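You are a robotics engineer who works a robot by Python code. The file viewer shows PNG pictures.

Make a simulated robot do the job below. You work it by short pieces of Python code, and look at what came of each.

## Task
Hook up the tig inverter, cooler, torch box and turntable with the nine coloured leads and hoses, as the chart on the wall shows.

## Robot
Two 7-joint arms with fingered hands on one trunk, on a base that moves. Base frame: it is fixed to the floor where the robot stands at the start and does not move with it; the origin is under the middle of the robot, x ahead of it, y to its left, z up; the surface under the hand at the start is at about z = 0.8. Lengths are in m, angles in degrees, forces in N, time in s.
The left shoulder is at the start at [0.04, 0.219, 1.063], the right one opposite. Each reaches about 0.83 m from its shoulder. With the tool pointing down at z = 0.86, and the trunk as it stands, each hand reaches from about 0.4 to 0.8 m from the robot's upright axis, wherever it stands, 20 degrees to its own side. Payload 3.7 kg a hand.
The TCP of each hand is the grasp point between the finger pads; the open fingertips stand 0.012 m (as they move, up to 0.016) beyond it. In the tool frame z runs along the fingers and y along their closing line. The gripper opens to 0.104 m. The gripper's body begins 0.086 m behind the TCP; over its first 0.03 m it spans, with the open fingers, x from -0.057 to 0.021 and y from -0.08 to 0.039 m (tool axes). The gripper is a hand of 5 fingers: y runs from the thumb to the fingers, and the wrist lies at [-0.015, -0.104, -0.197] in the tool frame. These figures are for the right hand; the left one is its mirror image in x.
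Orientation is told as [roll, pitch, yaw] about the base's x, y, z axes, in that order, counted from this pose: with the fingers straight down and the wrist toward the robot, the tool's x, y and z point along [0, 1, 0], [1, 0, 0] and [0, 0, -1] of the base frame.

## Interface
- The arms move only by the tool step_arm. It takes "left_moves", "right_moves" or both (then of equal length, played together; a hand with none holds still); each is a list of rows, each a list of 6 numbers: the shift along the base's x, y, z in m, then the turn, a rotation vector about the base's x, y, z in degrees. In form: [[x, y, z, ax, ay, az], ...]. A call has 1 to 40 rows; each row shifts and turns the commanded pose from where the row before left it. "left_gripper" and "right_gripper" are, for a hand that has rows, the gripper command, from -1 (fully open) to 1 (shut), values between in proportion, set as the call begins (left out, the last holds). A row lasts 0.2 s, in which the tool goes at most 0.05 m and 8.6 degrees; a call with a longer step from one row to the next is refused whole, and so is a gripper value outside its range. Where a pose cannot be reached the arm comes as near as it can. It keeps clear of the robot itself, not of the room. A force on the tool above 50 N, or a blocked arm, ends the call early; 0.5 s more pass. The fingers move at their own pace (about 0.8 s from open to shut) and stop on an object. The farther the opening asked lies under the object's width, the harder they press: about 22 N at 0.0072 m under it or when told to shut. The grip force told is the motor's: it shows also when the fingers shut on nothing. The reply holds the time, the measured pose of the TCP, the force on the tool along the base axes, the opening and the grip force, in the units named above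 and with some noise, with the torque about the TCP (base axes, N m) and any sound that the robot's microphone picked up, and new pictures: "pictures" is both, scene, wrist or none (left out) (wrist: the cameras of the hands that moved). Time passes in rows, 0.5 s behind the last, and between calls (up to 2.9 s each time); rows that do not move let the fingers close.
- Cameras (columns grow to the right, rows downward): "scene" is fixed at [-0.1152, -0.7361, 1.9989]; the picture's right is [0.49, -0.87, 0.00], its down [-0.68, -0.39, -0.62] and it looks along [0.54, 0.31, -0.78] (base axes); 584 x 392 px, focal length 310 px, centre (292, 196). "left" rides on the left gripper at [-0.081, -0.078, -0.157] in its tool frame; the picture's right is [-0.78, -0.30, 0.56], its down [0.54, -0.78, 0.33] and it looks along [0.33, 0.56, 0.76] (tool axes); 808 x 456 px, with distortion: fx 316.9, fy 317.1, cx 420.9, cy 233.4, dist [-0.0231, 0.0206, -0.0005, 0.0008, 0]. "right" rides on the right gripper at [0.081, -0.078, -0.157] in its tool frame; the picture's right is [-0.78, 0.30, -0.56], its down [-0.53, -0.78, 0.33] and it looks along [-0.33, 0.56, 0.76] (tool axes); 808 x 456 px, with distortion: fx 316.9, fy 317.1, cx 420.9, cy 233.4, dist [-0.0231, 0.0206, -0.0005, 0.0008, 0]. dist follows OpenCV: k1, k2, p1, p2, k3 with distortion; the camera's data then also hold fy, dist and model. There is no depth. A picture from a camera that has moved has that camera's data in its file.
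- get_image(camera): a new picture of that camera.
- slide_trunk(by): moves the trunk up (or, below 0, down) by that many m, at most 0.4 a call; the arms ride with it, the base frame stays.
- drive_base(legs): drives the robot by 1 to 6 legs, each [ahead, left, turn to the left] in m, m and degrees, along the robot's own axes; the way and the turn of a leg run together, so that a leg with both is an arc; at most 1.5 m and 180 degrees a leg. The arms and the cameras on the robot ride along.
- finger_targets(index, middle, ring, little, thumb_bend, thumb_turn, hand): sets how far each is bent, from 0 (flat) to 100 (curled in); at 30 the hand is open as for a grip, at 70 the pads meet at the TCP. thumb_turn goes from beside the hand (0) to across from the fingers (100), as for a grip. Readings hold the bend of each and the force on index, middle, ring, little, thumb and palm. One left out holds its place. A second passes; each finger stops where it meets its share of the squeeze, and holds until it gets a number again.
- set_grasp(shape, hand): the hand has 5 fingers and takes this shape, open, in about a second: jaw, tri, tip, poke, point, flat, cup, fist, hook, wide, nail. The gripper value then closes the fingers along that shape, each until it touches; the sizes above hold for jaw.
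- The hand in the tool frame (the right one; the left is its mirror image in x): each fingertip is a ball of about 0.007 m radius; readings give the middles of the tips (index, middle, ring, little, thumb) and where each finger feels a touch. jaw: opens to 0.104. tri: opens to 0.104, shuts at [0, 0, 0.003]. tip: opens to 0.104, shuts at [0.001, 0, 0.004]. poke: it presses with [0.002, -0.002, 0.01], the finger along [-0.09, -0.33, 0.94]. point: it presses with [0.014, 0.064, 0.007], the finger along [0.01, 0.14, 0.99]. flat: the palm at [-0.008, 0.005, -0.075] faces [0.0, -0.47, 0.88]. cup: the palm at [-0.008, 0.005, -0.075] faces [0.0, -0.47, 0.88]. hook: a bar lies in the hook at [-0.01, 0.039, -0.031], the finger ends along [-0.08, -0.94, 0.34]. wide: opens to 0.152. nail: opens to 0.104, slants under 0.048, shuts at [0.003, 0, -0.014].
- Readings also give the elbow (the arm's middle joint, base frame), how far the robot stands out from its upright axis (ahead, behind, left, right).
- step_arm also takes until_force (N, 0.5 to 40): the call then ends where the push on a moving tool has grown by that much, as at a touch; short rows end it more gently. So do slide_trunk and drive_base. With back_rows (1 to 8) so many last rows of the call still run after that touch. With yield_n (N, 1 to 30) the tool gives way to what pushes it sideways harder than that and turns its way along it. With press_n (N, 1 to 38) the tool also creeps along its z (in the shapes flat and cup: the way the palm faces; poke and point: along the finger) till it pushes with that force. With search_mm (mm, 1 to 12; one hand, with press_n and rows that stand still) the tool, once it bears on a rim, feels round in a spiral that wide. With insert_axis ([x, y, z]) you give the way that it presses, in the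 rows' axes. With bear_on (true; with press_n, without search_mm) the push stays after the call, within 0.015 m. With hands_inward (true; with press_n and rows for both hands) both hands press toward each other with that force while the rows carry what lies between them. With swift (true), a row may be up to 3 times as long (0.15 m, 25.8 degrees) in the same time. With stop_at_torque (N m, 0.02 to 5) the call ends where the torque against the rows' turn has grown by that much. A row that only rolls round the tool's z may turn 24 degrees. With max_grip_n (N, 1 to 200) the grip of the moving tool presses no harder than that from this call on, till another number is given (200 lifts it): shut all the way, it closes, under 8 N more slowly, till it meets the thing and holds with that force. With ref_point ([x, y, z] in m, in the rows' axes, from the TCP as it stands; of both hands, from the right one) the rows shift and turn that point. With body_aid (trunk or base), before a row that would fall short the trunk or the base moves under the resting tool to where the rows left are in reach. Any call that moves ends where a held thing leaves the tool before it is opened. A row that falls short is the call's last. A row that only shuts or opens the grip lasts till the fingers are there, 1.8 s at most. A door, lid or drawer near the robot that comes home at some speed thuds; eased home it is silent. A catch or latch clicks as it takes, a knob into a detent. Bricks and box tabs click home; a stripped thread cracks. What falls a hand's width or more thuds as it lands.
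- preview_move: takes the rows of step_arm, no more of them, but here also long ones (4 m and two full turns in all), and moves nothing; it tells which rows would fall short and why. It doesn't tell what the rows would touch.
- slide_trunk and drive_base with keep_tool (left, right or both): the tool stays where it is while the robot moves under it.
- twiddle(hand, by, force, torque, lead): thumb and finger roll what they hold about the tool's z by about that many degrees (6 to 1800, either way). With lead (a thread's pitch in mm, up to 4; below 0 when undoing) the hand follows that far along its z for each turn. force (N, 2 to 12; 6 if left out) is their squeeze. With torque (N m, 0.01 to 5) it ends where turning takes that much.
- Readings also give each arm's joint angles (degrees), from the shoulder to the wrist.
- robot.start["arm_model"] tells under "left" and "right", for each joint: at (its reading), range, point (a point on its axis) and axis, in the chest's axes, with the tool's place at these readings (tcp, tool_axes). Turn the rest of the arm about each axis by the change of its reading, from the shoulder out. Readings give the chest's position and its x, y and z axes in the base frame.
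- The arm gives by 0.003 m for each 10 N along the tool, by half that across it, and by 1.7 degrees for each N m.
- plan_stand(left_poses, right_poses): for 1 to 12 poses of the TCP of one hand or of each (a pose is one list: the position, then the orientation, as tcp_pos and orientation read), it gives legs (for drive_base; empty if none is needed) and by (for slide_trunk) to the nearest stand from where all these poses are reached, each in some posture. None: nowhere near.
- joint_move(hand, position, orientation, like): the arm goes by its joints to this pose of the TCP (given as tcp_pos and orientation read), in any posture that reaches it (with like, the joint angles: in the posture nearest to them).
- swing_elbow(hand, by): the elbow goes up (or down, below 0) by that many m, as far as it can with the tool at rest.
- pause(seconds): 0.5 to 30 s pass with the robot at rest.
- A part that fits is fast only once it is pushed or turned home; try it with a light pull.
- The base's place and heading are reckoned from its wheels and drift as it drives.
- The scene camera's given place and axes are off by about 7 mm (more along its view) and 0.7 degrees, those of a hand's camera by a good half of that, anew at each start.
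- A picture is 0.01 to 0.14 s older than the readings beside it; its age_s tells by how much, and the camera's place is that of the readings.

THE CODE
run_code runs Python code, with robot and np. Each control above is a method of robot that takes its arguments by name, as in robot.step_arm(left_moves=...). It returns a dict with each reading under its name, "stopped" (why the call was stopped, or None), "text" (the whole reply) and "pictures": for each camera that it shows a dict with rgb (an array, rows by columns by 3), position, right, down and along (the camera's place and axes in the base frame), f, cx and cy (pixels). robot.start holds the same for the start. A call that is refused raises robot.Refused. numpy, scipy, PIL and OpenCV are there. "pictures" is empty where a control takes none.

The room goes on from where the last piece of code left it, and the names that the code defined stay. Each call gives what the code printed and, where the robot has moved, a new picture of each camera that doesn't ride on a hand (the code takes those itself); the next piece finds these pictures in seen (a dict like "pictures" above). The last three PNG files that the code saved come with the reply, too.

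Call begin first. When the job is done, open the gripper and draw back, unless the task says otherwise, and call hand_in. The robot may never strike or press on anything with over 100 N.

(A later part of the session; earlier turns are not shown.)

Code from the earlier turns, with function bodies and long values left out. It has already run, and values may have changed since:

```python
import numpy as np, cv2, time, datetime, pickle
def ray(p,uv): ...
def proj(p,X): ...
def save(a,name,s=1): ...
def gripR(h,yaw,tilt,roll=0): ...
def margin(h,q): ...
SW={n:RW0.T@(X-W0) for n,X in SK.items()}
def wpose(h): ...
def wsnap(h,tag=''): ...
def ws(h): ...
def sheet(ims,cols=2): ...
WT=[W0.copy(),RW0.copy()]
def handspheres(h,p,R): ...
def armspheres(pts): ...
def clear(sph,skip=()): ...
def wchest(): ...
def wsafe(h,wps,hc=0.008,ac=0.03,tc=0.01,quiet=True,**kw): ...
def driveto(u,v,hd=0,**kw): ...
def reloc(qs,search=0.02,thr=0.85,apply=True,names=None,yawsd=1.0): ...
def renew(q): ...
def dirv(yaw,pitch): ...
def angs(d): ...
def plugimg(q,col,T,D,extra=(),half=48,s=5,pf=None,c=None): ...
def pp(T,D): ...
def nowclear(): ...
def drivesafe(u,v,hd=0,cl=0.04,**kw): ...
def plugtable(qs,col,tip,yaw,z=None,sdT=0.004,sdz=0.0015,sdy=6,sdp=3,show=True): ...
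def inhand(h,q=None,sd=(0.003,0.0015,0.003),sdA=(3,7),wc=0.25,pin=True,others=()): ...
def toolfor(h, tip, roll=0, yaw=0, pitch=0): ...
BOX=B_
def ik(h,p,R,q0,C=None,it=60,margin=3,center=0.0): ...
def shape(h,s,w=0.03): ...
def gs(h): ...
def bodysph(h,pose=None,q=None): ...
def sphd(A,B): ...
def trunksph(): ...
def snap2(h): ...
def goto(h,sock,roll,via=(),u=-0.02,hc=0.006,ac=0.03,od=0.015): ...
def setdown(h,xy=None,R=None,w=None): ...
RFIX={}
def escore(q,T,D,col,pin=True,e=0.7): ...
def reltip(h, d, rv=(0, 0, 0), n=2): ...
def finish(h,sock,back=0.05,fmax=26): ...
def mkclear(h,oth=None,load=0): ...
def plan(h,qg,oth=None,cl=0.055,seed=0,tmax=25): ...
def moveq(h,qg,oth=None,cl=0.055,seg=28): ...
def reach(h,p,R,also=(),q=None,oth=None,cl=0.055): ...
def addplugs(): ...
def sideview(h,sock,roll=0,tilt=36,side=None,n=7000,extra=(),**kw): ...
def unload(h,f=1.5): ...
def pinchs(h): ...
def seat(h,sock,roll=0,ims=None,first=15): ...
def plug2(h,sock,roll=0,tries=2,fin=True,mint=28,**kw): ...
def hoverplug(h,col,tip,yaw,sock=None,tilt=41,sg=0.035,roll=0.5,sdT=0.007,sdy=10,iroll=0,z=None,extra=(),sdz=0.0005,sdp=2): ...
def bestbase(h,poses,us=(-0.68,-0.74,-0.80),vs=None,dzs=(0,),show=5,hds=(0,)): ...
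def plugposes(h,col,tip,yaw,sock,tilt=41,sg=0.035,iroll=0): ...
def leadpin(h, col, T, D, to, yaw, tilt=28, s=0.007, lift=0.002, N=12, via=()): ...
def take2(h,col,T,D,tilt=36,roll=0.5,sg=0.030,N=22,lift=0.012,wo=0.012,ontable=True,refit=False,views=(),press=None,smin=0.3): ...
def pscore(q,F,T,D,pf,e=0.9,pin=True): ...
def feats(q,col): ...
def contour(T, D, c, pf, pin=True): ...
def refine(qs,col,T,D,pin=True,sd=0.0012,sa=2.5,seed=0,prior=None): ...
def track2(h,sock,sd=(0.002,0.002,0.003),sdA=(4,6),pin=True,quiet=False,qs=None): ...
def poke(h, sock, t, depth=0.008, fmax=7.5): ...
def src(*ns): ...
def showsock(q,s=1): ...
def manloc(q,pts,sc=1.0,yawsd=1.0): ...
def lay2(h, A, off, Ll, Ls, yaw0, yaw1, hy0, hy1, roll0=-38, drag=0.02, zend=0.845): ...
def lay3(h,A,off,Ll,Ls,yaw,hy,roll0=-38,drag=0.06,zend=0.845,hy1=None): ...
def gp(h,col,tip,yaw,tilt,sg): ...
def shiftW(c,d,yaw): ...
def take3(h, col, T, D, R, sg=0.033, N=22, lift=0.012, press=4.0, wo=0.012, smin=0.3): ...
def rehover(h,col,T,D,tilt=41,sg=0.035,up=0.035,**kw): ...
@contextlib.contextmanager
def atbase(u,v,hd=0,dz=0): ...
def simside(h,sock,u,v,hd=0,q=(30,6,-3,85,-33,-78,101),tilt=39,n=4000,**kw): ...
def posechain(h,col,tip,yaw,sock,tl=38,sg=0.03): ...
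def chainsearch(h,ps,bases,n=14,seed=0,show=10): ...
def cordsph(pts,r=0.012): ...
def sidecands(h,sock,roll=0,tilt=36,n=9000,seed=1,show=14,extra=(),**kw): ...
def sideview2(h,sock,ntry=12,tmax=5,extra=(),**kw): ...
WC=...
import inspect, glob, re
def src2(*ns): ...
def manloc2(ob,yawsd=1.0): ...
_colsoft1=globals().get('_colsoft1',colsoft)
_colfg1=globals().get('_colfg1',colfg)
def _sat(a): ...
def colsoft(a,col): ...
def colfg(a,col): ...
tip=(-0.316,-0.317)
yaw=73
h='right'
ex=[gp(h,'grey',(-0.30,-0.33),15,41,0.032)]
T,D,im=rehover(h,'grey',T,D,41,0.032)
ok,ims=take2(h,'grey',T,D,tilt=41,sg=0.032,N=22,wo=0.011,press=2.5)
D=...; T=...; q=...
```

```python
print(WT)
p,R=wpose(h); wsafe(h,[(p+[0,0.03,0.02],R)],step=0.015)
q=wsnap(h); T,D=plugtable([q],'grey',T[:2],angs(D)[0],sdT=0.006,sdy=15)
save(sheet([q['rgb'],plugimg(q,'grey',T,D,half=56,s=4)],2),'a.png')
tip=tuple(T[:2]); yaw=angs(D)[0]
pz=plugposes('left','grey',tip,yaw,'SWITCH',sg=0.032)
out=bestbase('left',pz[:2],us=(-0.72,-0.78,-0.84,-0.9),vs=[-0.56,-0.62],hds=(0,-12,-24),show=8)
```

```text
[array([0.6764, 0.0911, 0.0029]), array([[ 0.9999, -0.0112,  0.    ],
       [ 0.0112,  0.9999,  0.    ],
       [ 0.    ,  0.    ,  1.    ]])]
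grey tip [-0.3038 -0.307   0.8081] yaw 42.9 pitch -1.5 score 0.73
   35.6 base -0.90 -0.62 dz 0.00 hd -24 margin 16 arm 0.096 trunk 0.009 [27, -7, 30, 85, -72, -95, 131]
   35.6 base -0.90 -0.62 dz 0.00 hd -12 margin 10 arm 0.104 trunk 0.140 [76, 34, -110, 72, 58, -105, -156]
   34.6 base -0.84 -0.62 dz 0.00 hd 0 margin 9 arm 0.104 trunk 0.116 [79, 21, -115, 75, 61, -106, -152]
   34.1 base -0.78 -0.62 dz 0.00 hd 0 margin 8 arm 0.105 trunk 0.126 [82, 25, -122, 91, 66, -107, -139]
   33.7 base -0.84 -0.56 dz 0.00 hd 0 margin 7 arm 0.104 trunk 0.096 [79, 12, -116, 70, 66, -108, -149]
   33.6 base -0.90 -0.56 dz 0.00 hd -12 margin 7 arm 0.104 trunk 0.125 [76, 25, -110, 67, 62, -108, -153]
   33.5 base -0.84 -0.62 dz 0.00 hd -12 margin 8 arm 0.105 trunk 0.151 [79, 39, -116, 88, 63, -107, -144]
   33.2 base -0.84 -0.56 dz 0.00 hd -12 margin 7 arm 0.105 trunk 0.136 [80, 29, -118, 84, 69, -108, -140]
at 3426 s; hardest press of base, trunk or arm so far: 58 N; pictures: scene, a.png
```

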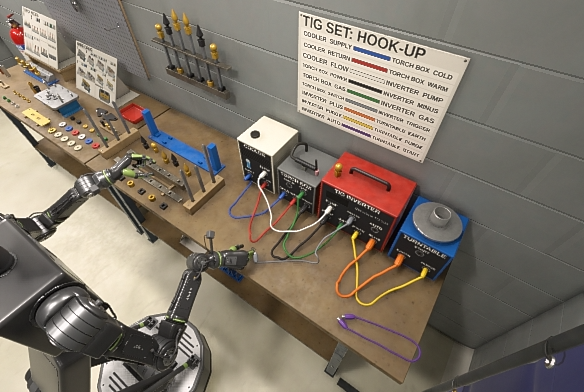

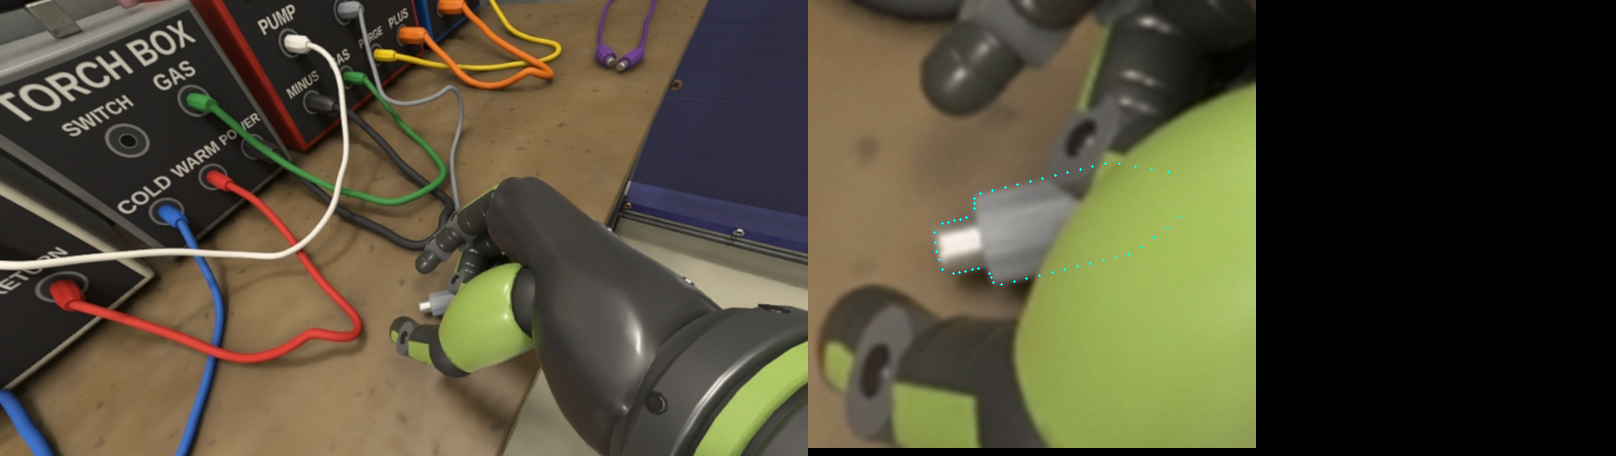

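```python
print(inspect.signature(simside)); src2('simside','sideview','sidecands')
print({k:BOX[k] for k in('rod1','rod2','rod3','block','cooler','torch','torchtop','p_TGAS','p_FLOW')})
for tl in (30,37,45):
    w=(SW['SWITCH']+[-0.022,0,0.003],gripR('right',0,tl)); sp=handspheres('right',*w)
    print(tl,clear(sp),round(sphd(sp,WC),3), [ (n,round(sphd([s_],WC),3)) for s_ in sp for n in [s_[0]] if sphd([s_],WC)<0.04])
    w=(SW['SWITCH']+[-0.022,0,0.003],gripR('left',0,tl)); sp=handspheres('left',*w)
    print('  left',tl,clear(sp),round(sphd(sp,WC),3))
print([np.round(c,3).tolist() for n,c,r in WC][::2])
```

```text
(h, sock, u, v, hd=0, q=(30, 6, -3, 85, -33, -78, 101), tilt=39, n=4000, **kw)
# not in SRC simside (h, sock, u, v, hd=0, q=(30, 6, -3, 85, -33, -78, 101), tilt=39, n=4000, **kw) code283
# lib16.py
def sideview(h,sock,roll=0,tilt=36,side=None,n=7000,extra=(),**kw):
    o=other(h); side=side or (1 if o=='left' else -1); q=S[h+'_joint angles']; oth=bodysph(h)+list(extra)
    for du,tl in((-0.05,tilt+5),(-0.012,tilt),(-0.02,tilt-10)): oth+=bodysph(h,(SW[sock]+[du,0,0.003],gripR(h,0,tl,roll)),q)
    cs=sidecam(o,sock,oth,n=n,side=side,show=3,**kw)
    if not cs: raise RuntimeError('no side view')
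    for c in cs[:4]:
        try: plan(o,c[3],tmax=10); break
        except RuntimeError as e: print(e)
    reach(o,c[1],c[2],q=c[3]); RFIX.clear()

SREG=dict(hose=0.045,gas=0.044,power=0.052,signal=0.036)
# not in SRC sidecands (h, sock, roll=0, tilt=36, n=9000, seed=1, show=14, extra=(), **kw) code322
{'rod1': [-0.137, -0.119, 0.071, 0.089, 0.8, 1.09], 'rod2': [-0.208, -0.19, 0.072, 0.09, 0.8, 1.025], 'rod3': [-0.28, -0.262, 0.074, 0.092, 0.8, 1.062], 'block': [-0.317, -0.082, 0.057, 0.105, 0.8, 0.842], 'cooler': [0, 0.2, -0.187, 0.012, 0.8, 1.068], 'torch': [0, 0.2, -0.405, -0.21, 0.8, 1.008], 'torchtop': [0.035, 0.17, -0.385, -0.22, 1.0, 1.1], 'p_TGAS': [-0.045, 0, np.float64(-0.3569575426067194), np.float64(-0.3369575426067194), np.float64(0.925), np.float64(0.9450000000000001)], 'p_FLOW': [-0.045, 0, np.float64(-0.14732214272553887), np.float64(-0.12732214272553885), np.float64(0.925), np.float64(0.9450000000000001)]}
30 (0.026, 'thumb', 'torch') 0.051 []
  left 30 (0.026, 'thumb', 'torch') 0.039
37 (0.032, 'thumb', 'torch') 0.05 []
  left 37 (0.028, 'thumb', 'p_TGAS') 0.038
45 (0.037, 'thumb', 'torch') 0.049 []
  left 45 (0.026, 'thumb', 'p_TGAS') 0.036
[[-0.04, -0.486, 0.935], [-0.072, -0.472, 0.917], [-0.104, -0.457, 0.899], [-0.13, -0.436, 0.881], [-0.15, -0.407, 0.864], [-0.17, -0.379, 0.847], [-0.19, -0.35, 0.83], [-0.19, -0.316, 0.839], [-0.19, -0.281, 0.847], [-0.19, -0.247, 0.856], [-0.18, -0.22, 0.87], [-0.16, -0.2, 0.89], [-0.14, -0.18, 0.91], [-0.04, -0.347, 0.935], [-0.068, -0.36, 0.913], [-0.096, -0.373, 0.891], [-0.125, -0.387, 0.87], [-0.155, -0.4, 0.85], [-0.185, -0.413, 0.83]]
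at 3426 s; hardest press of base, trunk or arm so far: 58 N; pictures: none, as the robot has not moved
```

```python
import time
for uv in [(-0.72,0.0),(-0.72,-0.10),(-0.76,0.06)]:
    t0=time.time(); print('base',uv)
    try: r=simside('right','SWITCH',uv[0],uv[1],0,q=(45,9,-25,66,-22,-88,118),tilt=39,n=3000,az=(10,45),el=(0,40),dist=(0.2,0.45),extra=WC)
    except Exception as e: print('ERR',e)
    print(time.time()-t0)
```

```text
base (-0.72, 0.0)
-0.72 0.0 0
ERR sidecam() got an unexpected keyword argument 'extra'
0.009372711181640625
base (-0.72, -0.1)
-0.72 -0.1 0
ERR sidecam() got an unexpected keyword argument 'extra'
0.009401321411132812
base (-0.76, 0.06)
-0.76 0.06 0
ERR sidecam() got an unexpected keyword argument 'extra'
0.007494211196899414
at 3426 s; hardest press of base, trunk or arm so far: 58 N; pictures: none, as the robot has not moved
```

```python
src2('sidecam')
for uv in [(-0.72,0.0),(-0.72,-0.10),(-0.76,0.06)]:
    t0=time.time(); print('base',uv)
    try: r=simside('right','SWITCH',uv[0],uv[1],0,q=(45,9,-25,66,-22,-88,118),tilt=39,n=3000,az=(10,45),el=(0,40),dist=(0.2,0.45))
    except Exception as e: print('ERR',e)
    print(time.time()-t0)
```

```text
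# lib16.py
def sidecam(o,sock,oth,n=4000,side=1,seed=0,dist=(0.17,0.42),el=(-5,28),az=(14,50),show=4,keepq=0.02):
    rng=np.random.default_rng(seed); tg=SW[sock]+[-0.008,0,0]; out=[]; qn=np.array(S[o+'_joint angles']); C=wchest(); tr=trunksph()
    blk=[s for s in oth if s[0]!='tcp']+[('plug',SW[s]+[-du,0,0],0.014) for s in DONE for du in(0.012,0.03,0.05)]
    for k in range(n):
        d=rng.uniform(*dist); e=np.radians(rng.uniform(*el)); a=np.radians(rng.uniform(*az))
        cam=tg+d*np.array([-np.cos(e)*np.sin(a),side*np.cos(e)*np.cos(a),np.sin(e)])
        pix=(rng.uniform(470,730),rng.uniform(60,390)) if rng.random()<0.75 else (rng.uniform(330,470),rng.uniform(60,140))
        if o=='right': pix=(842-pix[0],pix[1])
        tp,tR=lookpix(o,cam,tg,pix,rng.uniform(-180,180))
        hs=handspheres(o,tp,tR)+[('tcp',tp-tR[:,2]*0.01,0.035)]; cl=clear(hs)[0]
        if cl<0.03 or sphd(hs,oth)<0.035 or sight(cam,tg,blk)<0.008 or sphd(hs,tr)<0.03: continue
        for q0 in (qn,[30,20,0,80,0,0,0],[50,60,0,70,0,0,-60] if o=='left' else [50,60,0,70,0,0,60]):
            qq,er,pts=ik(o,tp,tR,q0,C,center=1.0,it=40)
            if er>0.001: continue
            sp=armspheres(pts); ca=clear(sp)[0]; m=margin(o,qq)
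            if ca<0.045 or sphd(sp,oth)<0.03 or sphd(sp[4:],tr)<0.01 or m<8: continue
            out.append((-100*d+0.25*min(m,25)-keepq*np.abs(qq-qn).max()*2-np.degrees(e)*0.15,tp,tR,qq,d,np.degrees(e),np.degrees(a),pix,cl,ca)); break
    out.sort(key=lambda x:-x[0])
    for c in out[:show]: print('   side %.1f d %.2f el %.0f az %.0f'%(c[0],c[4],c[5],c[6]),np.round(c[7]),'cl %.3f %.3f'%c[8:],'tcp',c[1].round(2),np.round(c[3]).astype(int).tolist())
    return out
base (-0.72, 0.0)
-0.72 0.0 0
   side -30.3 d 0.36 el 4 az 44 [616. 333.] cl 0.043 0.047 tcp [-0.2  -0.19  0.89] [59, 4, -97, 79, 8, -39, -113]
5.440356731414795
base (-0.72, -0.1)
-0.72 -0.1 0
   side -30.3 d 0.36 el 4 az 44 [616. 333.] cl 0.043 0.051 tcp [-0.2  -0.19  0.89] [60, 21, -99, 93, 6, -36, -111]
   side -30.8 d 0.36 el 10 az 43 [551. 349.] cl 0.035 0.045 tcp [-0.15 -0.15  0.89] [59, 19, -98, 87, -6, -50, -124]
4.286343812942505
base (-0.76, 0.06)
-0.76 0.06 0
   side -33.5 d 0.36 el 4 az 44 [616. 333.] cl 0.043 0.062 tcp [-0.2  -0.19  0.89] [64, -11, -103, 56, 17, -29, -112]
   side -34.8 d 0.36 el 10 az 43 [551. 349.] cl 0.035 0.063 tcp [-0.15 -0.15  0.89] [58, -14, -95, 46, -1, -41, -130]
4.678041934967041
at 3426 s; hardest press of base, trunk or arm so far: 58 N; pictures: none, as the robot has not moved
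```

```python
for tp_,yw in [((-0.30,-0.31),25),((-0.30,-0.31),10),((-0.31,-0.24),25),((-0.30,-0.31),43)]:
    print(tp_,yw)
    for uvh in [(-0.80,-0.62,0),(-0.88,-0.62,0),(-0.84,-0.62,-15),(-0.9,-0.62,-20)]:
        with atbase(*uvh):
            C=wchest(); G,R=gp('left','grey',tp_,yw,41,0.032); o=[]
            for q0 in ([27,-7,10,85,-60,-95,125],[30,10,-20,85,-30,-95,125]):
                q,e,pts=ik('left',G,R,np.array(q0,float),C,center=0.5,it=60,margin=1); o.append((np.round(q).astype(int).tolist(),round(e,3),round(margin('left',q)),round(sphd(armspheres(pts)[4:],trunksph()),3)))
            print('   ',uvh,o[0])
```

```text
(-0.3, -0.31) 25
    (-0.8, -0.62, 0) ([8, -9, -4, 91, -60, -86, 131], np.float64(0.0), 14, -0.056)
    (-0.88, -0.62, 0) ([23, -9, -2, 71, -59, -84, 135], np.float64(0.0), 14, -0.02)
    (-0.84, -0.62, -15) ([7, -8, 13, 95, -60, -84, 128], np.float64(0.0), 15, -0.042)
    (-0.9, -0.62, -20) ([15, -5, 22, 86, -61, -81, 128], np.float64(0.0), 18, -0.014)
(-0.3, -0.31) 10
    (-0.8, -0.62, 0) ([0, -4, -4, 100, -51, -76, 119], np.float64(0.0), 19, -0.042)
    (-0.88, -0.62, 0) ([15, -4, -3, 83, -50, -74, 122], np.float64(0.0), 19, -0.02)
    (-0.84, -0.62, -15) ([-2, -3, 13, 104, -49, -74, 118], np.float64(0.0), 20, -0.038)
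    (-0.9, -0.62, -20) ([6, -2, 20, 95, -49, -72, 117], np.float64(0.0), 21, -0.018)
(-0.31, -0.24) 25
    (-0.8, -0.62, 0) ([6, -6, 4, 95, -56, -80, 124], np.float64(0.0), 17, -0.041)
    (-0.88, -0.62, 0) ([21, -5, 5, 76, -57, -78, 128], np.float64(0.0), 18, -0.011)
    (-0.84, -0.62, -15) ([5, -5, 22, 98, -55, -78, 122], np.float64(0.0), 18, -0.033)
    (-0.9, -0.62, -20) ([13, -2, 30, 89, -56, -75, 122], np.float64(0.0), 21, -0.007)
(-0.3, -0.31) 43
    (-0.8, -0.62, 0) ([19, -15, 1, 75, -68, -97, 145], np.float64(0.0), 8, -0.048)
    (-0.88, -0.62, 0) ([37, -13, 5, 48, -66, -93, 154], np.float64(0.0), 10, 0.003)
    (-0.84, -0.62, -15) ([19, -12, 19, 80, -70, -94, 141], np.float64(0.0), 11, -0.028)
    (-0.9, -0.62, -20) ([28, -7, 28, 69, -72, -90, 144], np.float64(0.0), 16, 0.011)
at 3426 s; hardest press of base, trunk or arm so far: 58 N; pictures: none, as the robot has not moved
```

```python
WT[0][2]=0.001
p,R=wpose('right'); wsafe('right',[(p+[0,-0.03,0.08],R)],step=0.025)
moveq('right',[6,2,-22,125,0,-20,20],bodysph('left'))
drivesafe(-0.91,-0.35,0)
drivesafe(-0.91,-0.61,-21); print(nowclear())
```

```text
way [[6, 2, -22, 125, 0, -20, 20]]
right w [-0.382  -0.0568  1.1384] F [-0.4  0.   0.2] T [0.04, -0.02, -0.01] open 0.0309 ff [0.1, 0.1, 0.0, 0.0, 0.0, 0.0] q [12, 12, -31, 125, -27, -24, 54] elb [-0.762 -0.321  0.93 ]
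drive clearance (0.096, 'left tcp', 'rod3')
base [-0.918 -0.35  -0.445]
drive clearance (0.075, 'right upper', 'screen')
base [ -0.911  -0.609 -20.845]
{'left': ((0.248, 'upper', 'table'), (0.301, 'wrist', 'table')), 'right': ((0.073, 'upper', 'screen'), (0.156, 'wrist', 'screen'))}
at 3438 s; hardest press of base, trunk or arm so far: 58 N; pictures: scene
```

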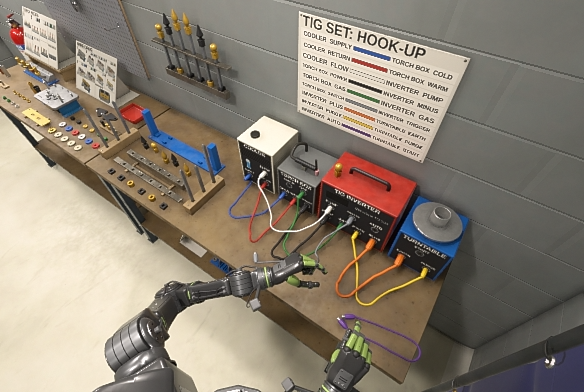

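```python
h='left'; shape(h,'tip',0.031)
G,R=gp(h,'grey',tip,yaw,41,0.032)
q0,e,pts=ik(h,G+[0,0,0.09],R,np.array([28,-7,28,69,-72,-90,144.]),wchest(),center=0.3,it=60); print(np.round(q0),e,sphd(armspheres(pts)[4:],trunksph()))
reach(h,G+[0,0,0.09],R,q=q0)
q=wsnap(h); reloc([q],names=['SWITCH','AUTO','START'],search=0.02); q=renew(q)
T,D=plugtable([q],'grey',tip,yaw,sdT=0.012,sdy=8,sdz=0.001)
save(sheet([q['rgb'],plugimg(q,'grey',T,D,half=56,s=4)],2),'a.png')
```

```text
[ 31. -11.  28.  85. -77. -97. 129.] 6.866350197783356e-16 0.01941623344029375
   way [[31, -11, 28, 85, -77, -97, 129]]
left w [-0.3264 -0.3311  0.9015] F [ 0.7  1.1 -0.1] T [-0.01, -0.01, -0.02] open 0.0332 ff [0.0, 0.0, 0.0, 0.0, 0.0, 0.1] q [30, -8, 25, 84, -73, -100, 129] elb [-0.647 -0.514  0.965]
reloc: too few rings 0
grey tip [-0.3095 -0.2985  0.8098] yaw 53.4 pitch 0.7 score 0.47
at 3447 s; hardest press of base, trunk or arm so far: 58 N; pictures: scene, a.png
```

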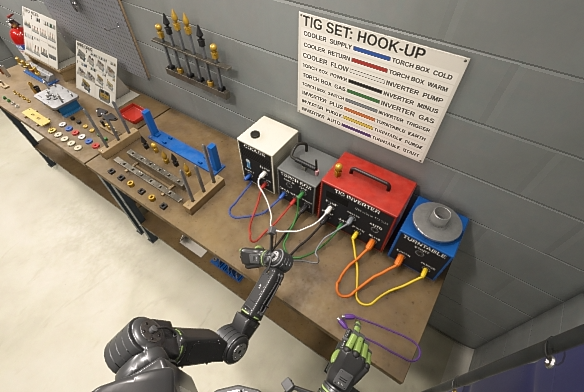

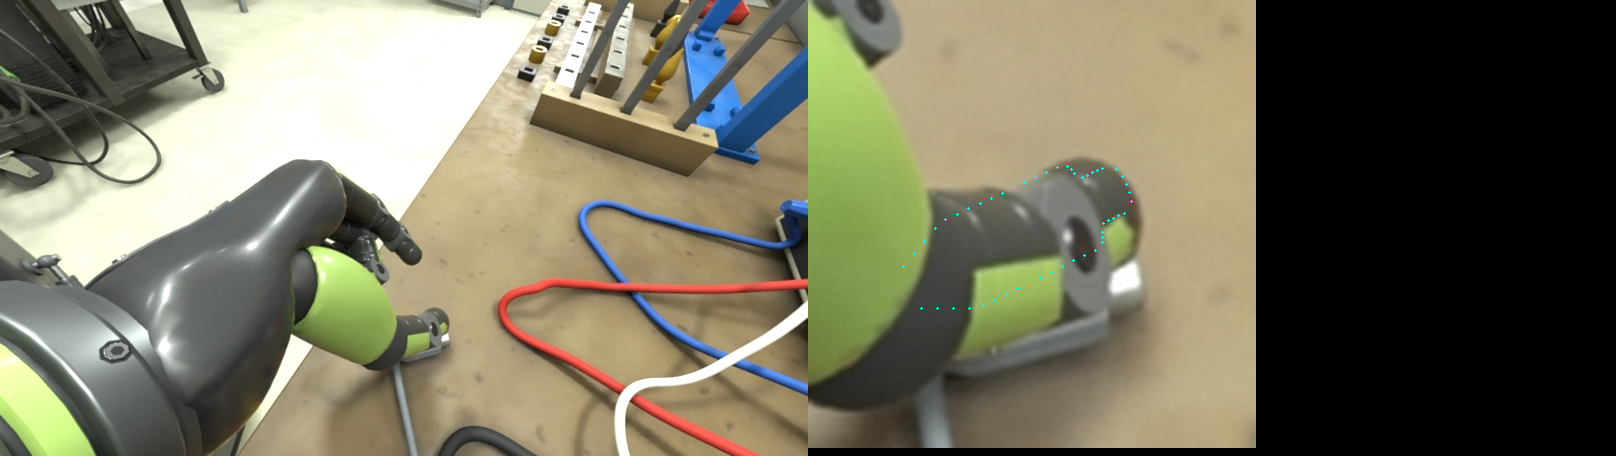

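```python
GTH=[95]
def colsoft(a,col):
    if col=='steel': return np.clip((a.mean(-1)-GTH[0])/35,0,1)*np.clip((0.34-_sat(a))/0.14,0,1)
    if col=='grey': return np.clip((a.mean(-1)-GTH[0]+2)/30,0,1)*np.clip((0.26-_sat(a))/0.12,0,1)
    return _colsoft1(a,col)
def colfg(a,col):
    if col=='steel': return np.clip((a.mean(-1)-GTH[0]+2)/35,0,1)*np.clip((0.32-_sat(a))/0.16,0,1)
    if col=='grey': return np.clip((a.mean(-1)-GTH[0])/35,0,1)*np.clip((0.26-_sat(a))/0.14,0,1)
    return _colfg1(a,col)
r_=ray(q,np.array([449,340])); c=q['position']; T=c+r_*(0.8094-c[2])/r_[2]; D=dirv(43,0); print(T)
T,D,im=rehover(h,'grey',T,D,41,0.032); q=wsnap(h); save(sheet([q['rgb'],im],2),'a.png')
```

```text
[-0.2966 -0.3167  0.8094]
grey tip [-0.2991 -0.3147  0.8091] yaw 43.3 pitch -0.5 score 0.66
at 3449 s; hardest press of base, trunk or arm so far: 58 N; pictures: scene, a.png
```

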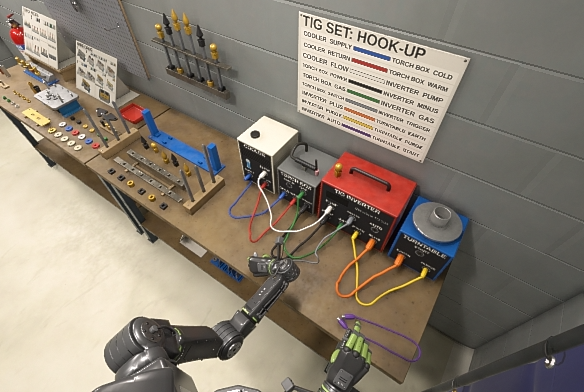

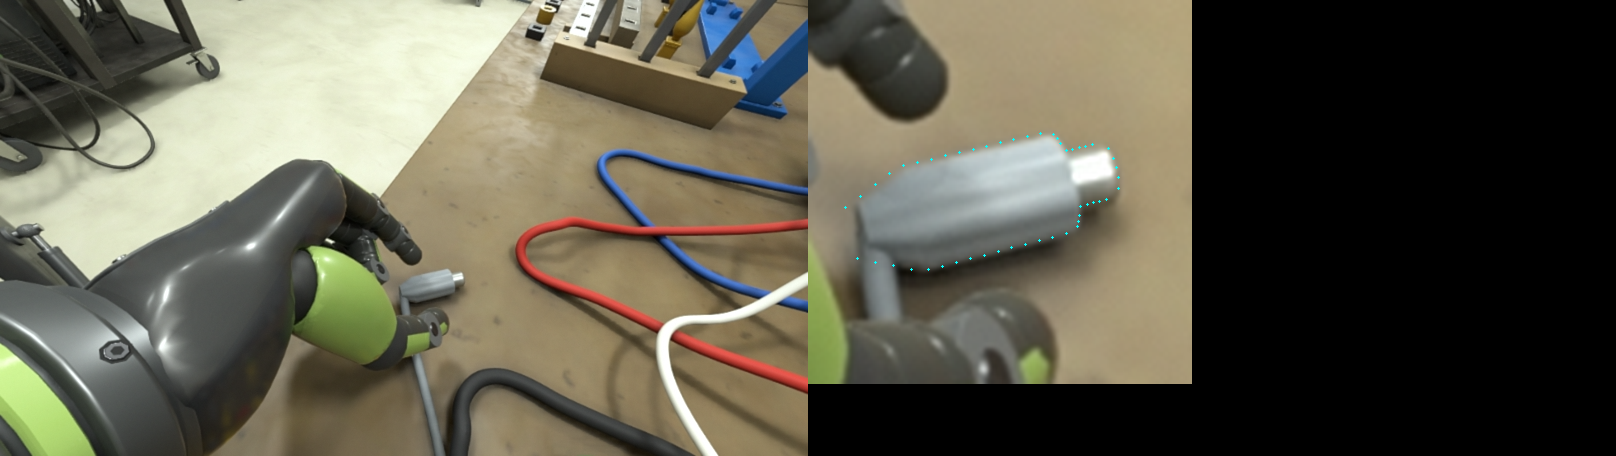

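```python
ok,ims=take2(h,'grey',T,D,tilt=42,sg=0.032,N=22,wo=0.011,press=2.5); print(ok); save(sheet(ims,2),'a.png',1.3); ws(h)
```

```text
centring 2.4 mm, s off -0.9, fit 0.73
STOPPED: stopped in row 9 (left hand): the force on the tool changed by as much as was asked; the commanded pose now lies on the row's line, as far along as the tool got
touch True tips low [0.8007 0.8332 0.8028]
   pressed 5.3 N [3.1, 0.0, 0.0, 0.1, 1.6, 0.0] [0.8015 0.8019]
  open 0.0138 motor 22.0 ff [23.3, 0.0, 0.0, 0.0, 21.7, 0.0] tips [[-0.8, 11.4, 4.1], [-0.7, -15.0, 3.2]] touch [(0, [1.2, -2.1, -0.3]), (4, [-0.2, 5.7, -0.4])]
   gap 26.4 mm F [-0.31, 0.23, 3.93]
  open 0.0144 motor 10.3 ff [9.4, 0.0, 0.0, 0.1, 9.6, 0.0] tips [[-1.0, 13.2, 3.8], [-0.6, -14.5, 2.6]] touch [(0, [-0.5, -5.5, 0.8]), (4, [1.0, 4.4, 0.5])]
inhand [-0.024   0.0003  0.0285] tilt 42.7 skew 2.0 moved mm [1.8 1.  3.1] score 0.75 gaps [14.3 42.7 14. ] s [33.2 83.6 35.2] | world tip [-0.299  -0.3126  0.8148] yaw 45.4 pitch -0.6
True
left w [-0.3257 -0.3385  0.8193] F [ 0.4 -0.2 -0.9] T [0.01, 0.01, 0.03] open 0.0144 ff [9.6, 0.0, 0.1, 0.1, 9.4, 0.0] q [25, -2, 17, 71, -62, -99, 147] elb [-0.653 -0.479  0.955]
at 3461 s; hardest press of base, trunk or arm so far: 58 N; pictures: scene, a.png
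```

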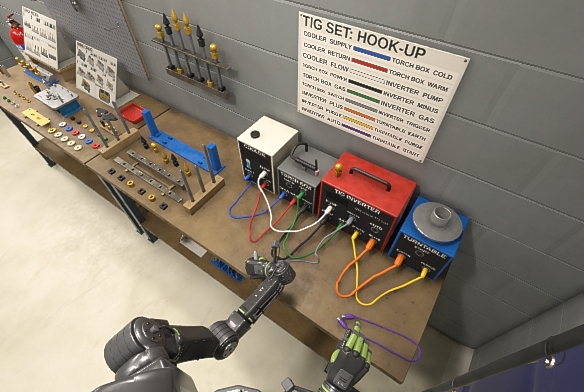

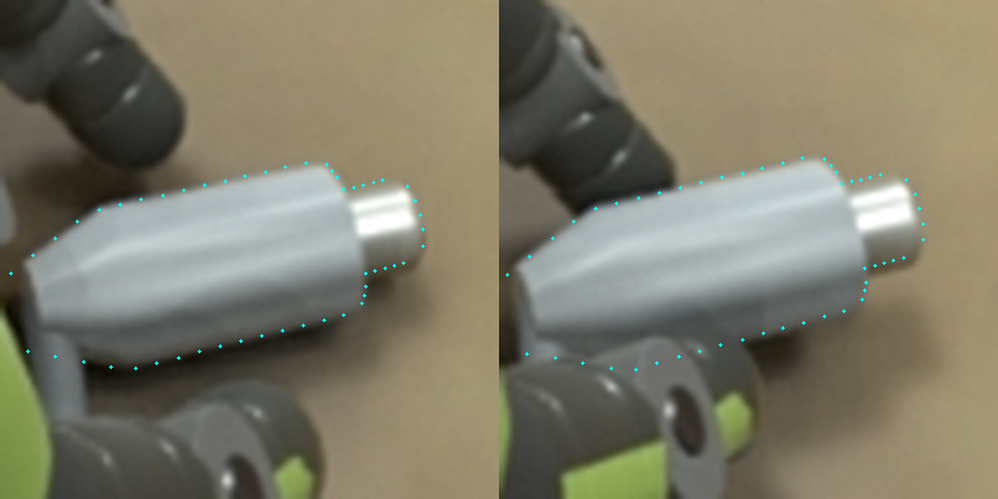

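```python
W=[toolfor(h,[-0.295,-0.305,0.87],yaw=38,pitch=3),toolfor(h,[-0.26,-0.285,0.94],yaw=20,pitch=10),toolfor(h,[-0.21,-0.275,0.975],yaw=10,pitch=12)]
print([round(sphd(handspheres(h,*w),WC),3) for w in W])
wsafe(h,W,step=0.012,ang=4,quiet=False); gs(h); ws(h)
we=toolfor(h,SW['SWITCH']+[0.018,0,0]); 
for uvh in [(-0.76,-0.61,0),(-0.72,-0.61,0),(-0.76,-0.61,-10)]:
    with atbase(*uvh):
        C=wchest()
        for w_ in (W[-1],we):
            q,e,pts=ik('left',*w_,np.array([30,10,-20,85,-30,-80,125.]),C,it=60,margin=1); print(uvh,np.round(q),round(e,4),round(margin('left',q)),round(sphd(armspheres(pts)[4:],trunksph()),3))
q,T,D=inhand(h); save(sheet([q['rgb'],plugimg(q,'grey',T,D,half=56,s=4)],2),'a.png')
```

```text
[0.138, 0.161, 0.142]
check left hand (0.034, 'knuck', 'table') arm (0.113, 'fore', 'table') tip (0.027, 'tcp', 'table') ikerr 0.000 margin 16 q2max 13 [17, 13, 16, 100, -41, -79, 114]
  open 0.0144 motor 10.1 ff [9.4, 0.0, 0.0, 0.1, 9.4, 0.1] tips [[-1.0, 13.2, 3.8], [-1.2, -14.6, 3.0]] touch [(0, [-0.1, -6.1, 0.1]), (4, [-0.3, 4.5, 0.4])]
left w [-0.246  -0.2785  0.9742] F [-0.  -0.5 -1. ] T [-0.01, 0.02, -0.01] open 0.0144 ff [9.4, 0.0, 0.0, 0.1, 9.4, 0.1] q [16, 18, 13, 100, -38, -82, 117] elb [-0.665 -0.362  0.948]
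(-0.76, -0.61, 0) [ 12.  18. -17. 116. -37. -94. 124.] 0.0 21 0.055
(-0.76, -0.61, 0) [ 52.  10. -20.  48. -24. -66. 118.] 0.0002 33 0.095
(-0.72, -0.61, 0) [  6.  20. -17. 124. -38. -97. 124.] 0.0001 18 0.054
(-0.72, -0.61, 0) [ 43.  13. -18.  66. -23. -74. 115.] 0.0 36 0.089
(-0.76, -0.61, -10) [  2.  24.  -7. 124. -35. -98. 127.] 0.0 17 0.07
(-0.76, -0.61, -10) [ 41.  22. -11.  65. -21. -73. 115.] 0.0001 42 0.111
inhand [-0.0225  0.0019  0.031 ] tilt 47.4 skew 4.3 moved mm [1.4 1.6 2.5] score 0.90 gaps [14.  38.6 14.3] s [33.7 87.8 36.2] | world tip [-0.2089 -0.2715  0.9747] yaw 12.1 pitch 7.4
at 3466 s; hardest press of base, trunk or arm so far: 58 N; pictures: scene, a.png
```

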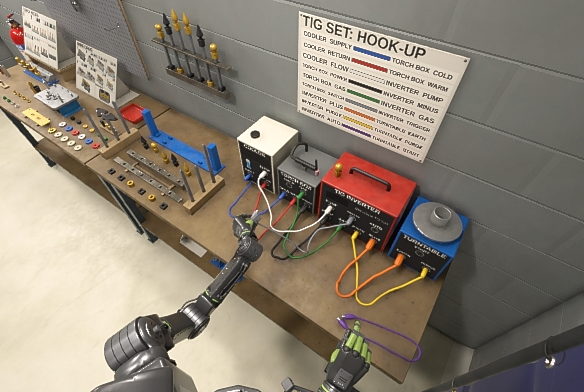

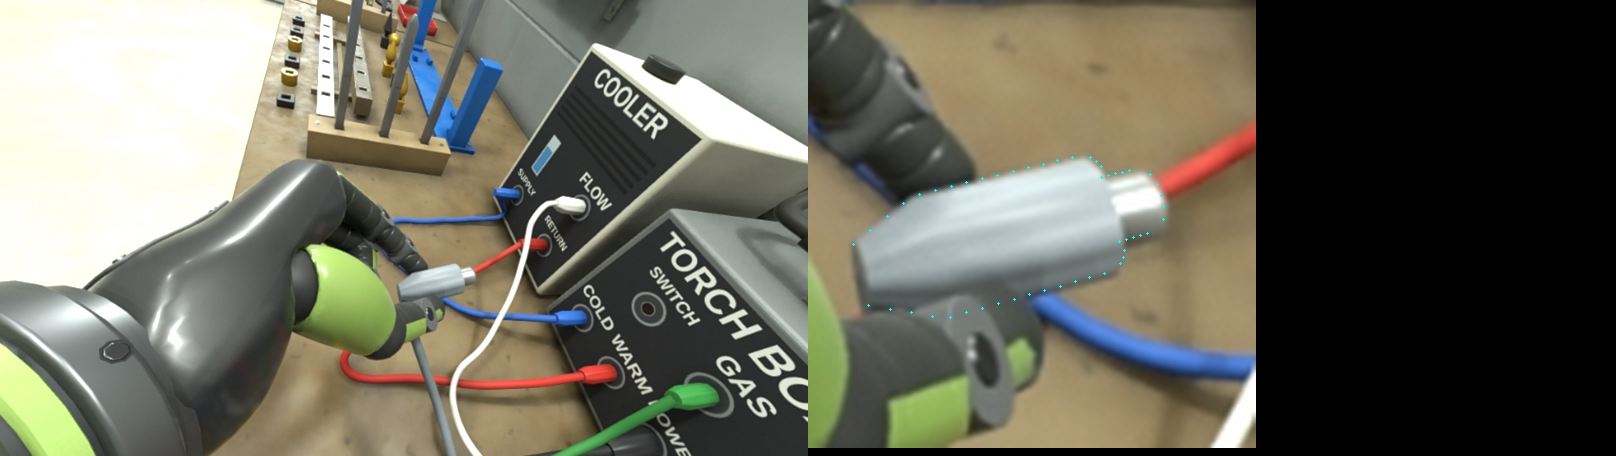

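```python
L=bodysph('left')
for uvh in [(-0.85,-0.607,-14),(-0.79,-0.603,-7),(-0.73,-0.60,0)]:
    with atbase(*uvh): print(uvh,round(sphd(bodysph('right'),[s for s in L if s[0] not in('upper',)]),3),nowclear()['right'])
r=driveto(-0.735,-0.60,0,keep_tool='left'); print(r.get('stopped')); ws('left'); gs(h); print(nowclear(), sphd(bodysph('left'),bodysph('right')))
q=wsnap(h); print(proj(q,SW['SWITCH'])); save(q['rgb'],'a.png',1.3)
```

```text
(-0.85, -0.607, -14) 0.308 ((0.082, 'upper', 'screen'), (0.158, 'wrist', 'screen'))
(-0.79, -0.603, -7) 0.261 ((0.094, 'upper', 'screen'), (0.158, 'wrist', 'screen'))
(-0.73, -0.6, 0) 0.208 ((0.11, 'upper', 'screen'), (0.158, 'wrist', 'screen'))
base [-0.737 -0.603  0.355]
None
left w [-0.2515 -0.27    0.9746] F [-0.3  0.2  0.4] T [-0.02, -0.02, 0.0] open 0.0138 ff [8.8, 0.0, 0.0, 0.1, 8.9, 0.1] q [6, 5, -8, 122, -46, -87, 113] elb [-0.645 -0.355  0.92 ]
  open 0.0138 motor 9.8 ff [8.8, 0.0, 0.0, 0.1, 8.9, 0.1] tips [[0.1, 12.7, 4.1], [-1.0, -15.2, 2.3]] touch [(0, [-1.0, -3.6, -0.5]), (4, [1.4, 6.2, 0.8])]
{'left': ((0.179, 'fore', 'table'), (0.158, 'knuck', 'table')), 'right': ((0.111, 'upper', 'screen'), (0.233, 'wrist', 'table'))} 0.14398243387168666
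[656.0233 314.3214]
at 3471 s; hardest press of base, trunk or arm so far: 58 N; pictures: scene, a.png
```

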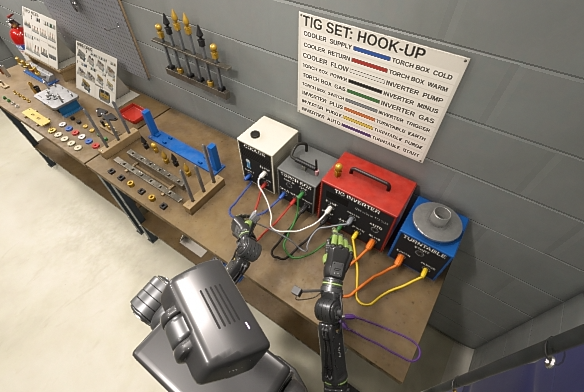

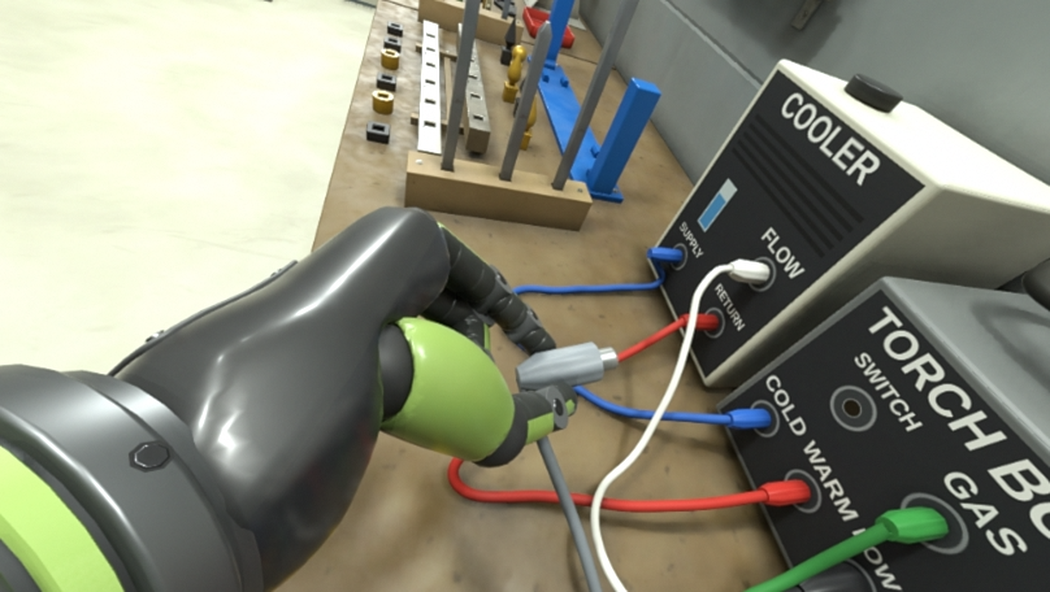

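```python
q,T,D=inhand(h)
wsafe(h,[toolfor(h,[-0.14,-0.275,0.985],yaw=8,pitch=14)],step=0.012,ang=4,quiet=False); gs(h)
GC=cordsph([(-0.05,-0.587,0.935),(-0.08,-0.57,0.84),(-0.16,-0.5,0.815),(-0.2,-0.38,0.85),(-0.19,-0.28,0.96)],r=0.008)
sideview2(h,'SWITCH',tilt=40,az=(14,42),el=(0,32),dist=(0.2,0.42),extra=WC+GC)
qa,qb=snap2(h); save(sheet([qa['rgb'],qb['rgb']],2),'a.png')
for q in (qa,qb): print([(n,proj(q,SW[n]).round(0).tolist()) for n in('SWITCH',)])
```

```text
inhand [-0.023   0.0007  0.0291] tilt 47.8 skew 3.0 moved mm [-0.5 -1.2 -1.9] score 0.87 gaps [13.8 36.3 14.2] s [33.4 87.  35.5] | world tip [-0.2155 -0.2635  0.9769] yaw 12.1 pitch 6.7
check left hand (0.153, 'knuck', 'table') arm (0.151, 'fore', 'table') tip (0.137, 'tcp', 'p_TGAS') ikerr 0.000 margin 25 q2max 5 [13, 6, -9, 108, -45, -76, 120]
  open 0.0138 motor 9.7 ff [8.8, 0.1, 0.0, 0.1, 8.9, 0.0] tips [[0.1, 12.7, 4.1], [-1.0, -15.2, 2.3]] touch [(0, [-1.2, -3.8, -0.1]), (4, [1.5, 6.0, 0.6])]
   side 0: d 0.39 el 11 az 41 [274. 165.] cl 0.046 0.115 tcp [-0.07 -0.49  1.02]
   way [[35, 13, -46, 98, -19, -16, 44], [59, 14, -71, 72, -10, -8, 34]]
right w [-0.0741 -0.4937  1.0191] F [-0.4 -0.3  0.1] T [0.03, 0.0, 0.02] open 0.0309 ff [0.0, 0.1, 0.1, 0.0, 0.1, 0.0] q [60, 14, -73, 72, -14, -8, 40] elb [-0.419 -0.874  1.084]
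[('SWITCH', [562.0, 308.0])]
[('SWITCH', [279.0, 174.0])]
at 3479 s; hardest press of base, trunk or arm so far: 58 N; pictures: scene, a.png
```

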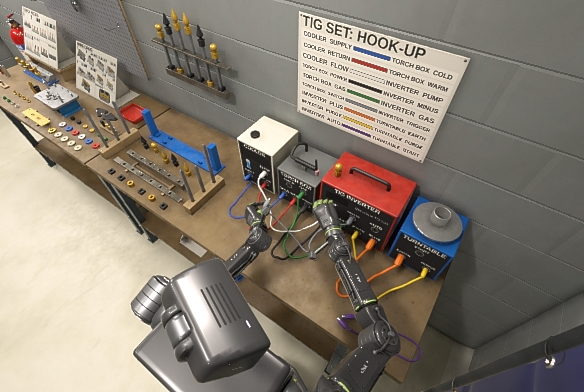

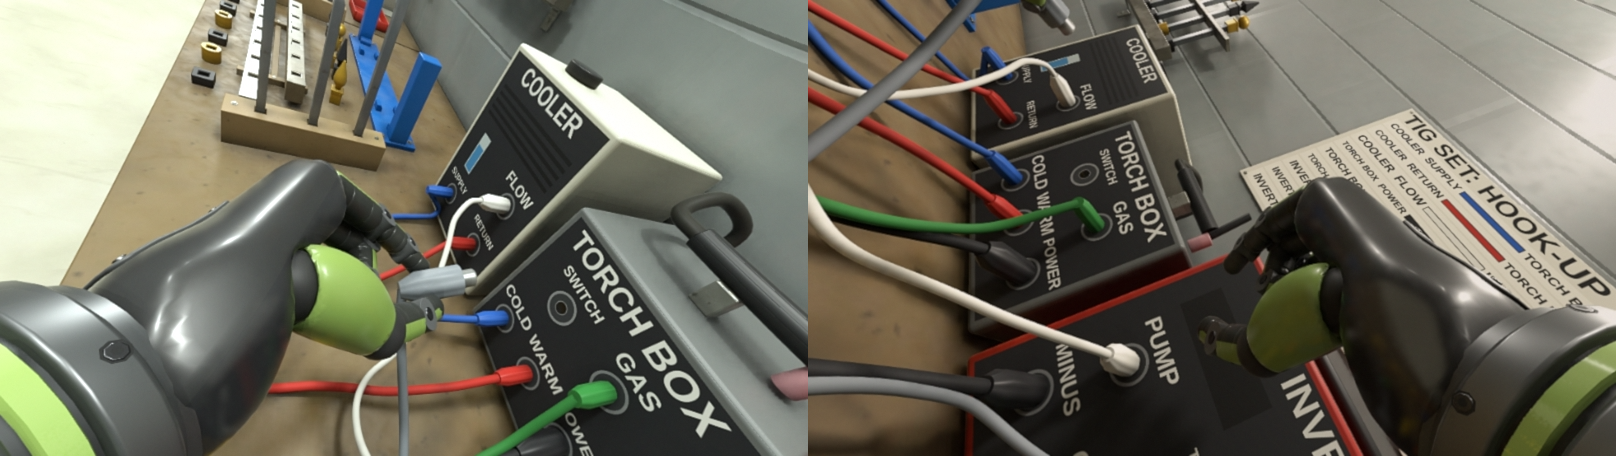

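```python
_feats1=globals().get('_feats1',feats); _escore1=globals().get('_escore1',escore)
GTHS=dict(left=95,right=45)
def feats(q,col):
    GTH[0]=GTHS[q['hand']]; return _feats1(q,col)
def escore(q,T,D,col,pin=True,e=0.7):
    GTH[0]=GTHS[q['hand']]; return _escore1(q,T,D,col,pin,e)
x=reloc([qa,qb],names=['SWITCH'],search=0.012,thr=0.8,yawsd=0.2); RFIX.clear()
w=[toolfor(h,SW['SWITCH']+[-0.07,0,0.05],yaw=5,pitch=16)]
print([round(sphd(bodysph(h,x),bodysph('right')),3) for x in w],[round(sphd(handspheres(h,*x),WC),3) for x in w])
wsafe(h,w,step=0.01,ang=4,quiet=False)
t=track2(h,'SWITCH',sd=(0.003,0.003,0.004),sdA=(6,14)); save(sheet([t['im'],t['qs'][1]['rgb']],2),'a.png'); gs(h)
```

```text
reloc n=2 rms 0.69 px  du -0.2 dv 1.1 mm yaw 0.00 dz -0.9 ['SWITCH']
[0.102] [0.071]
check left hand (0.103, 'thumb', 'p_TGAS') arm (0.142, 'fore', 'table') tip (0.083, 'tcp', 'p_TGAS') ikerr 0.000 margin 34 q2max 11 [23, 12, -14, 93, -40, -71, 128]
  off mm [-72.9  -2.2  50.8] yaw 1.6 pitch 21.7 fit 0.78 0.44 moved 3.8 pinch 1.0 rings 1.00 1.00 (0.6 1.5 mm) tilt 42/64
  open 0.0138 motor 10.1 ff [9.3, 0.0, 0.0, 0.0, 9.5, 0.0] tips [[-0.4, 12.5, 4.2], [-0.9, -14.8, 1.8]] touch [(0, [-0.8, -3.4, 0.0]), (4, [0.3, 4.8, 1.5])]
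at 3481 s; hardest press of base, trunk or arm so far: 58 N; pictures: scene, a.png
```

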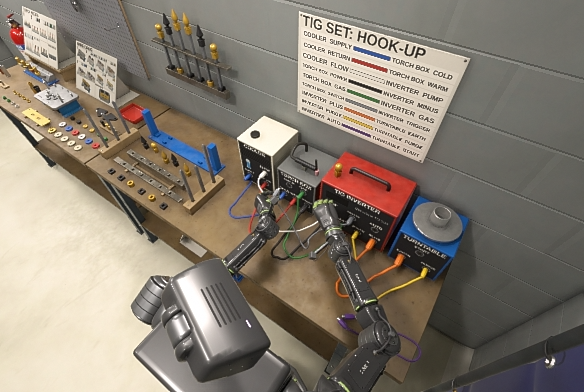

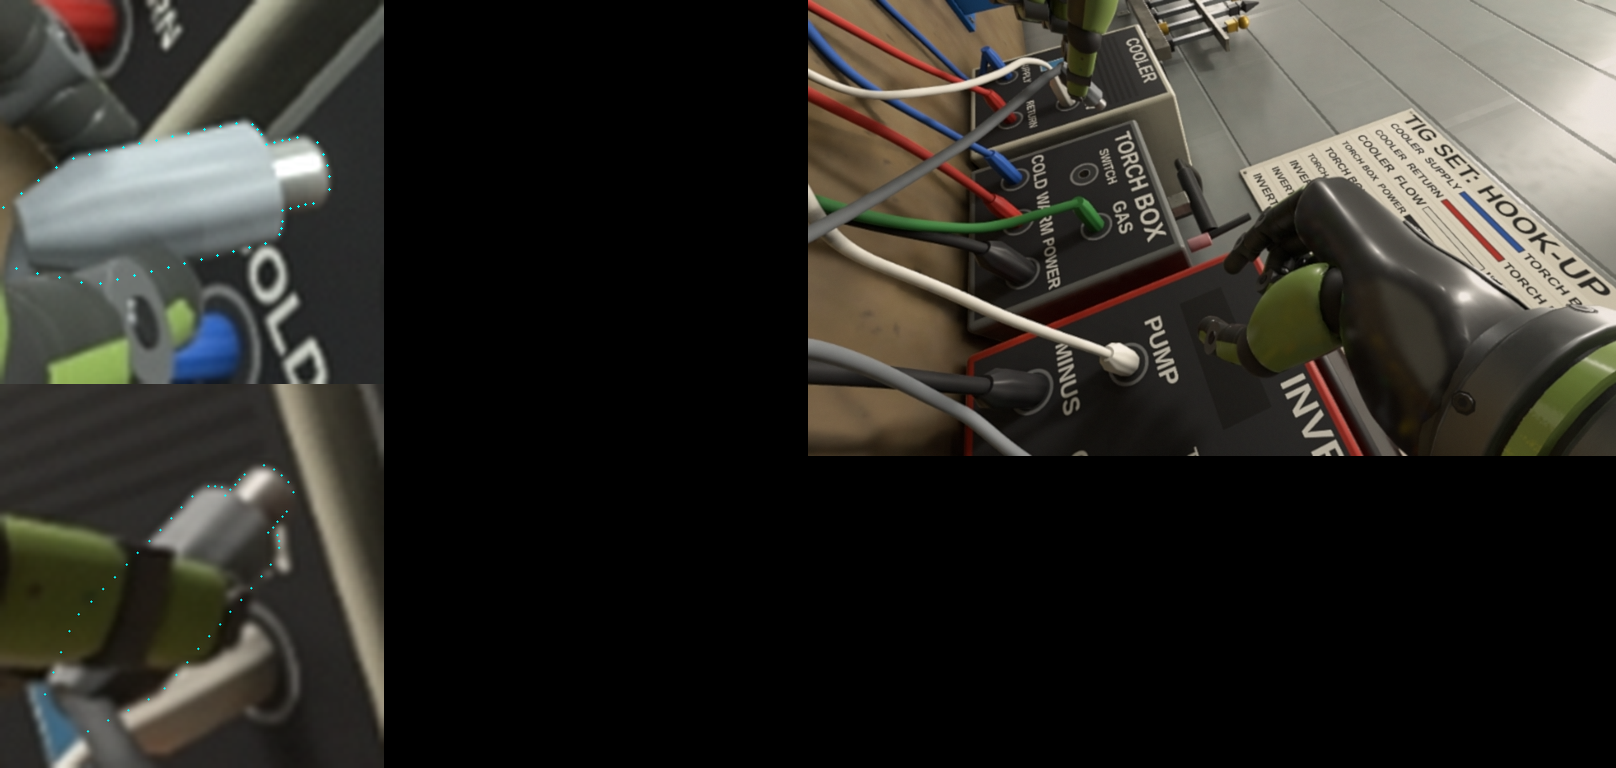

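```python
wsafe(h,[toolfor(h,SW['SWITCH']+[-0.014,0,0.035],yaw=2,pitch=20)],step=0.01,ang=4,quiet=False)
t1=track2(h,'SWITCH',sd=(0.003,0.003,0.004),sdA=(6,12)); gs(h)
t=goto(h,'SWITCH',0,via=[toolfor(h,SW['SWITCH']+[-0.018,0,0.008],pitch=14)],u=-0.018,od=0.01); gs(h)
save(sheet([t1['im'],t['im'],t['qs'][1]['rgb'][:, :500]],3),'a.png')
```

```text
check left hand (0.049, 'thumb', 'p_TGAS') arm (0.139, 'fore', 'table') tip (0.038, 'tcp', 'torch') ikerr 0.000 margin 32 q2max 10 [33, 9, -14, 76, -40, -65, 131]
  off mm [-12.9   0.2  35.4] yaw 2.9 pitch 19.7 fit 0.80 0.43 moved 1.0 pinch 0.9 rings 0.71 1.00 (1.2 1.4 mm) tilt 43/62
  open 0.0138 motor 10.4 ff [9.3, 0.1, 0.1, 0.0, 9.4, 0.1] tips [[-0.4, 12.5, 4.2], [-0.9, -14.8, 1.8]] touch [(0, [-0.6, -3.2, 0.2]), (4, [-0.4, 6.2, 1.5])]
   end posture [47, 9, -18, 58, -26, -72, 117] err 0.000 margin 32 clear (0.027, 'thumb', 'p_TGAS') (0.128, 'fore', 'p_TGAS') other 0.047
  off mm [-19.1   0.9  -1. ] yaw 1.0 pitch -3.0 fit 0.59 0.29 moved 0.9 pinch 1.8 rings 1.00 1.00 (0.9 1.5 mm) tilt 45/42
   end clearance (0.027, 'thumb', 'p_TGAS')
  open 0.0138 motor 10.0 ff [9.4, 0.1, 0.1, 0.0, 9.3, 0.0] tips [[-0.4, 12.5, 4.2], [-0.9, -14.8, 1.8]] touch [(0, [-0.5, -2.7, 0.0]), (4, [-0.4, 5.7, 1.8])]
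at 3486 s; hardest press of base, trunk or arm so far: 58 N; pictures: scene, a.png
```

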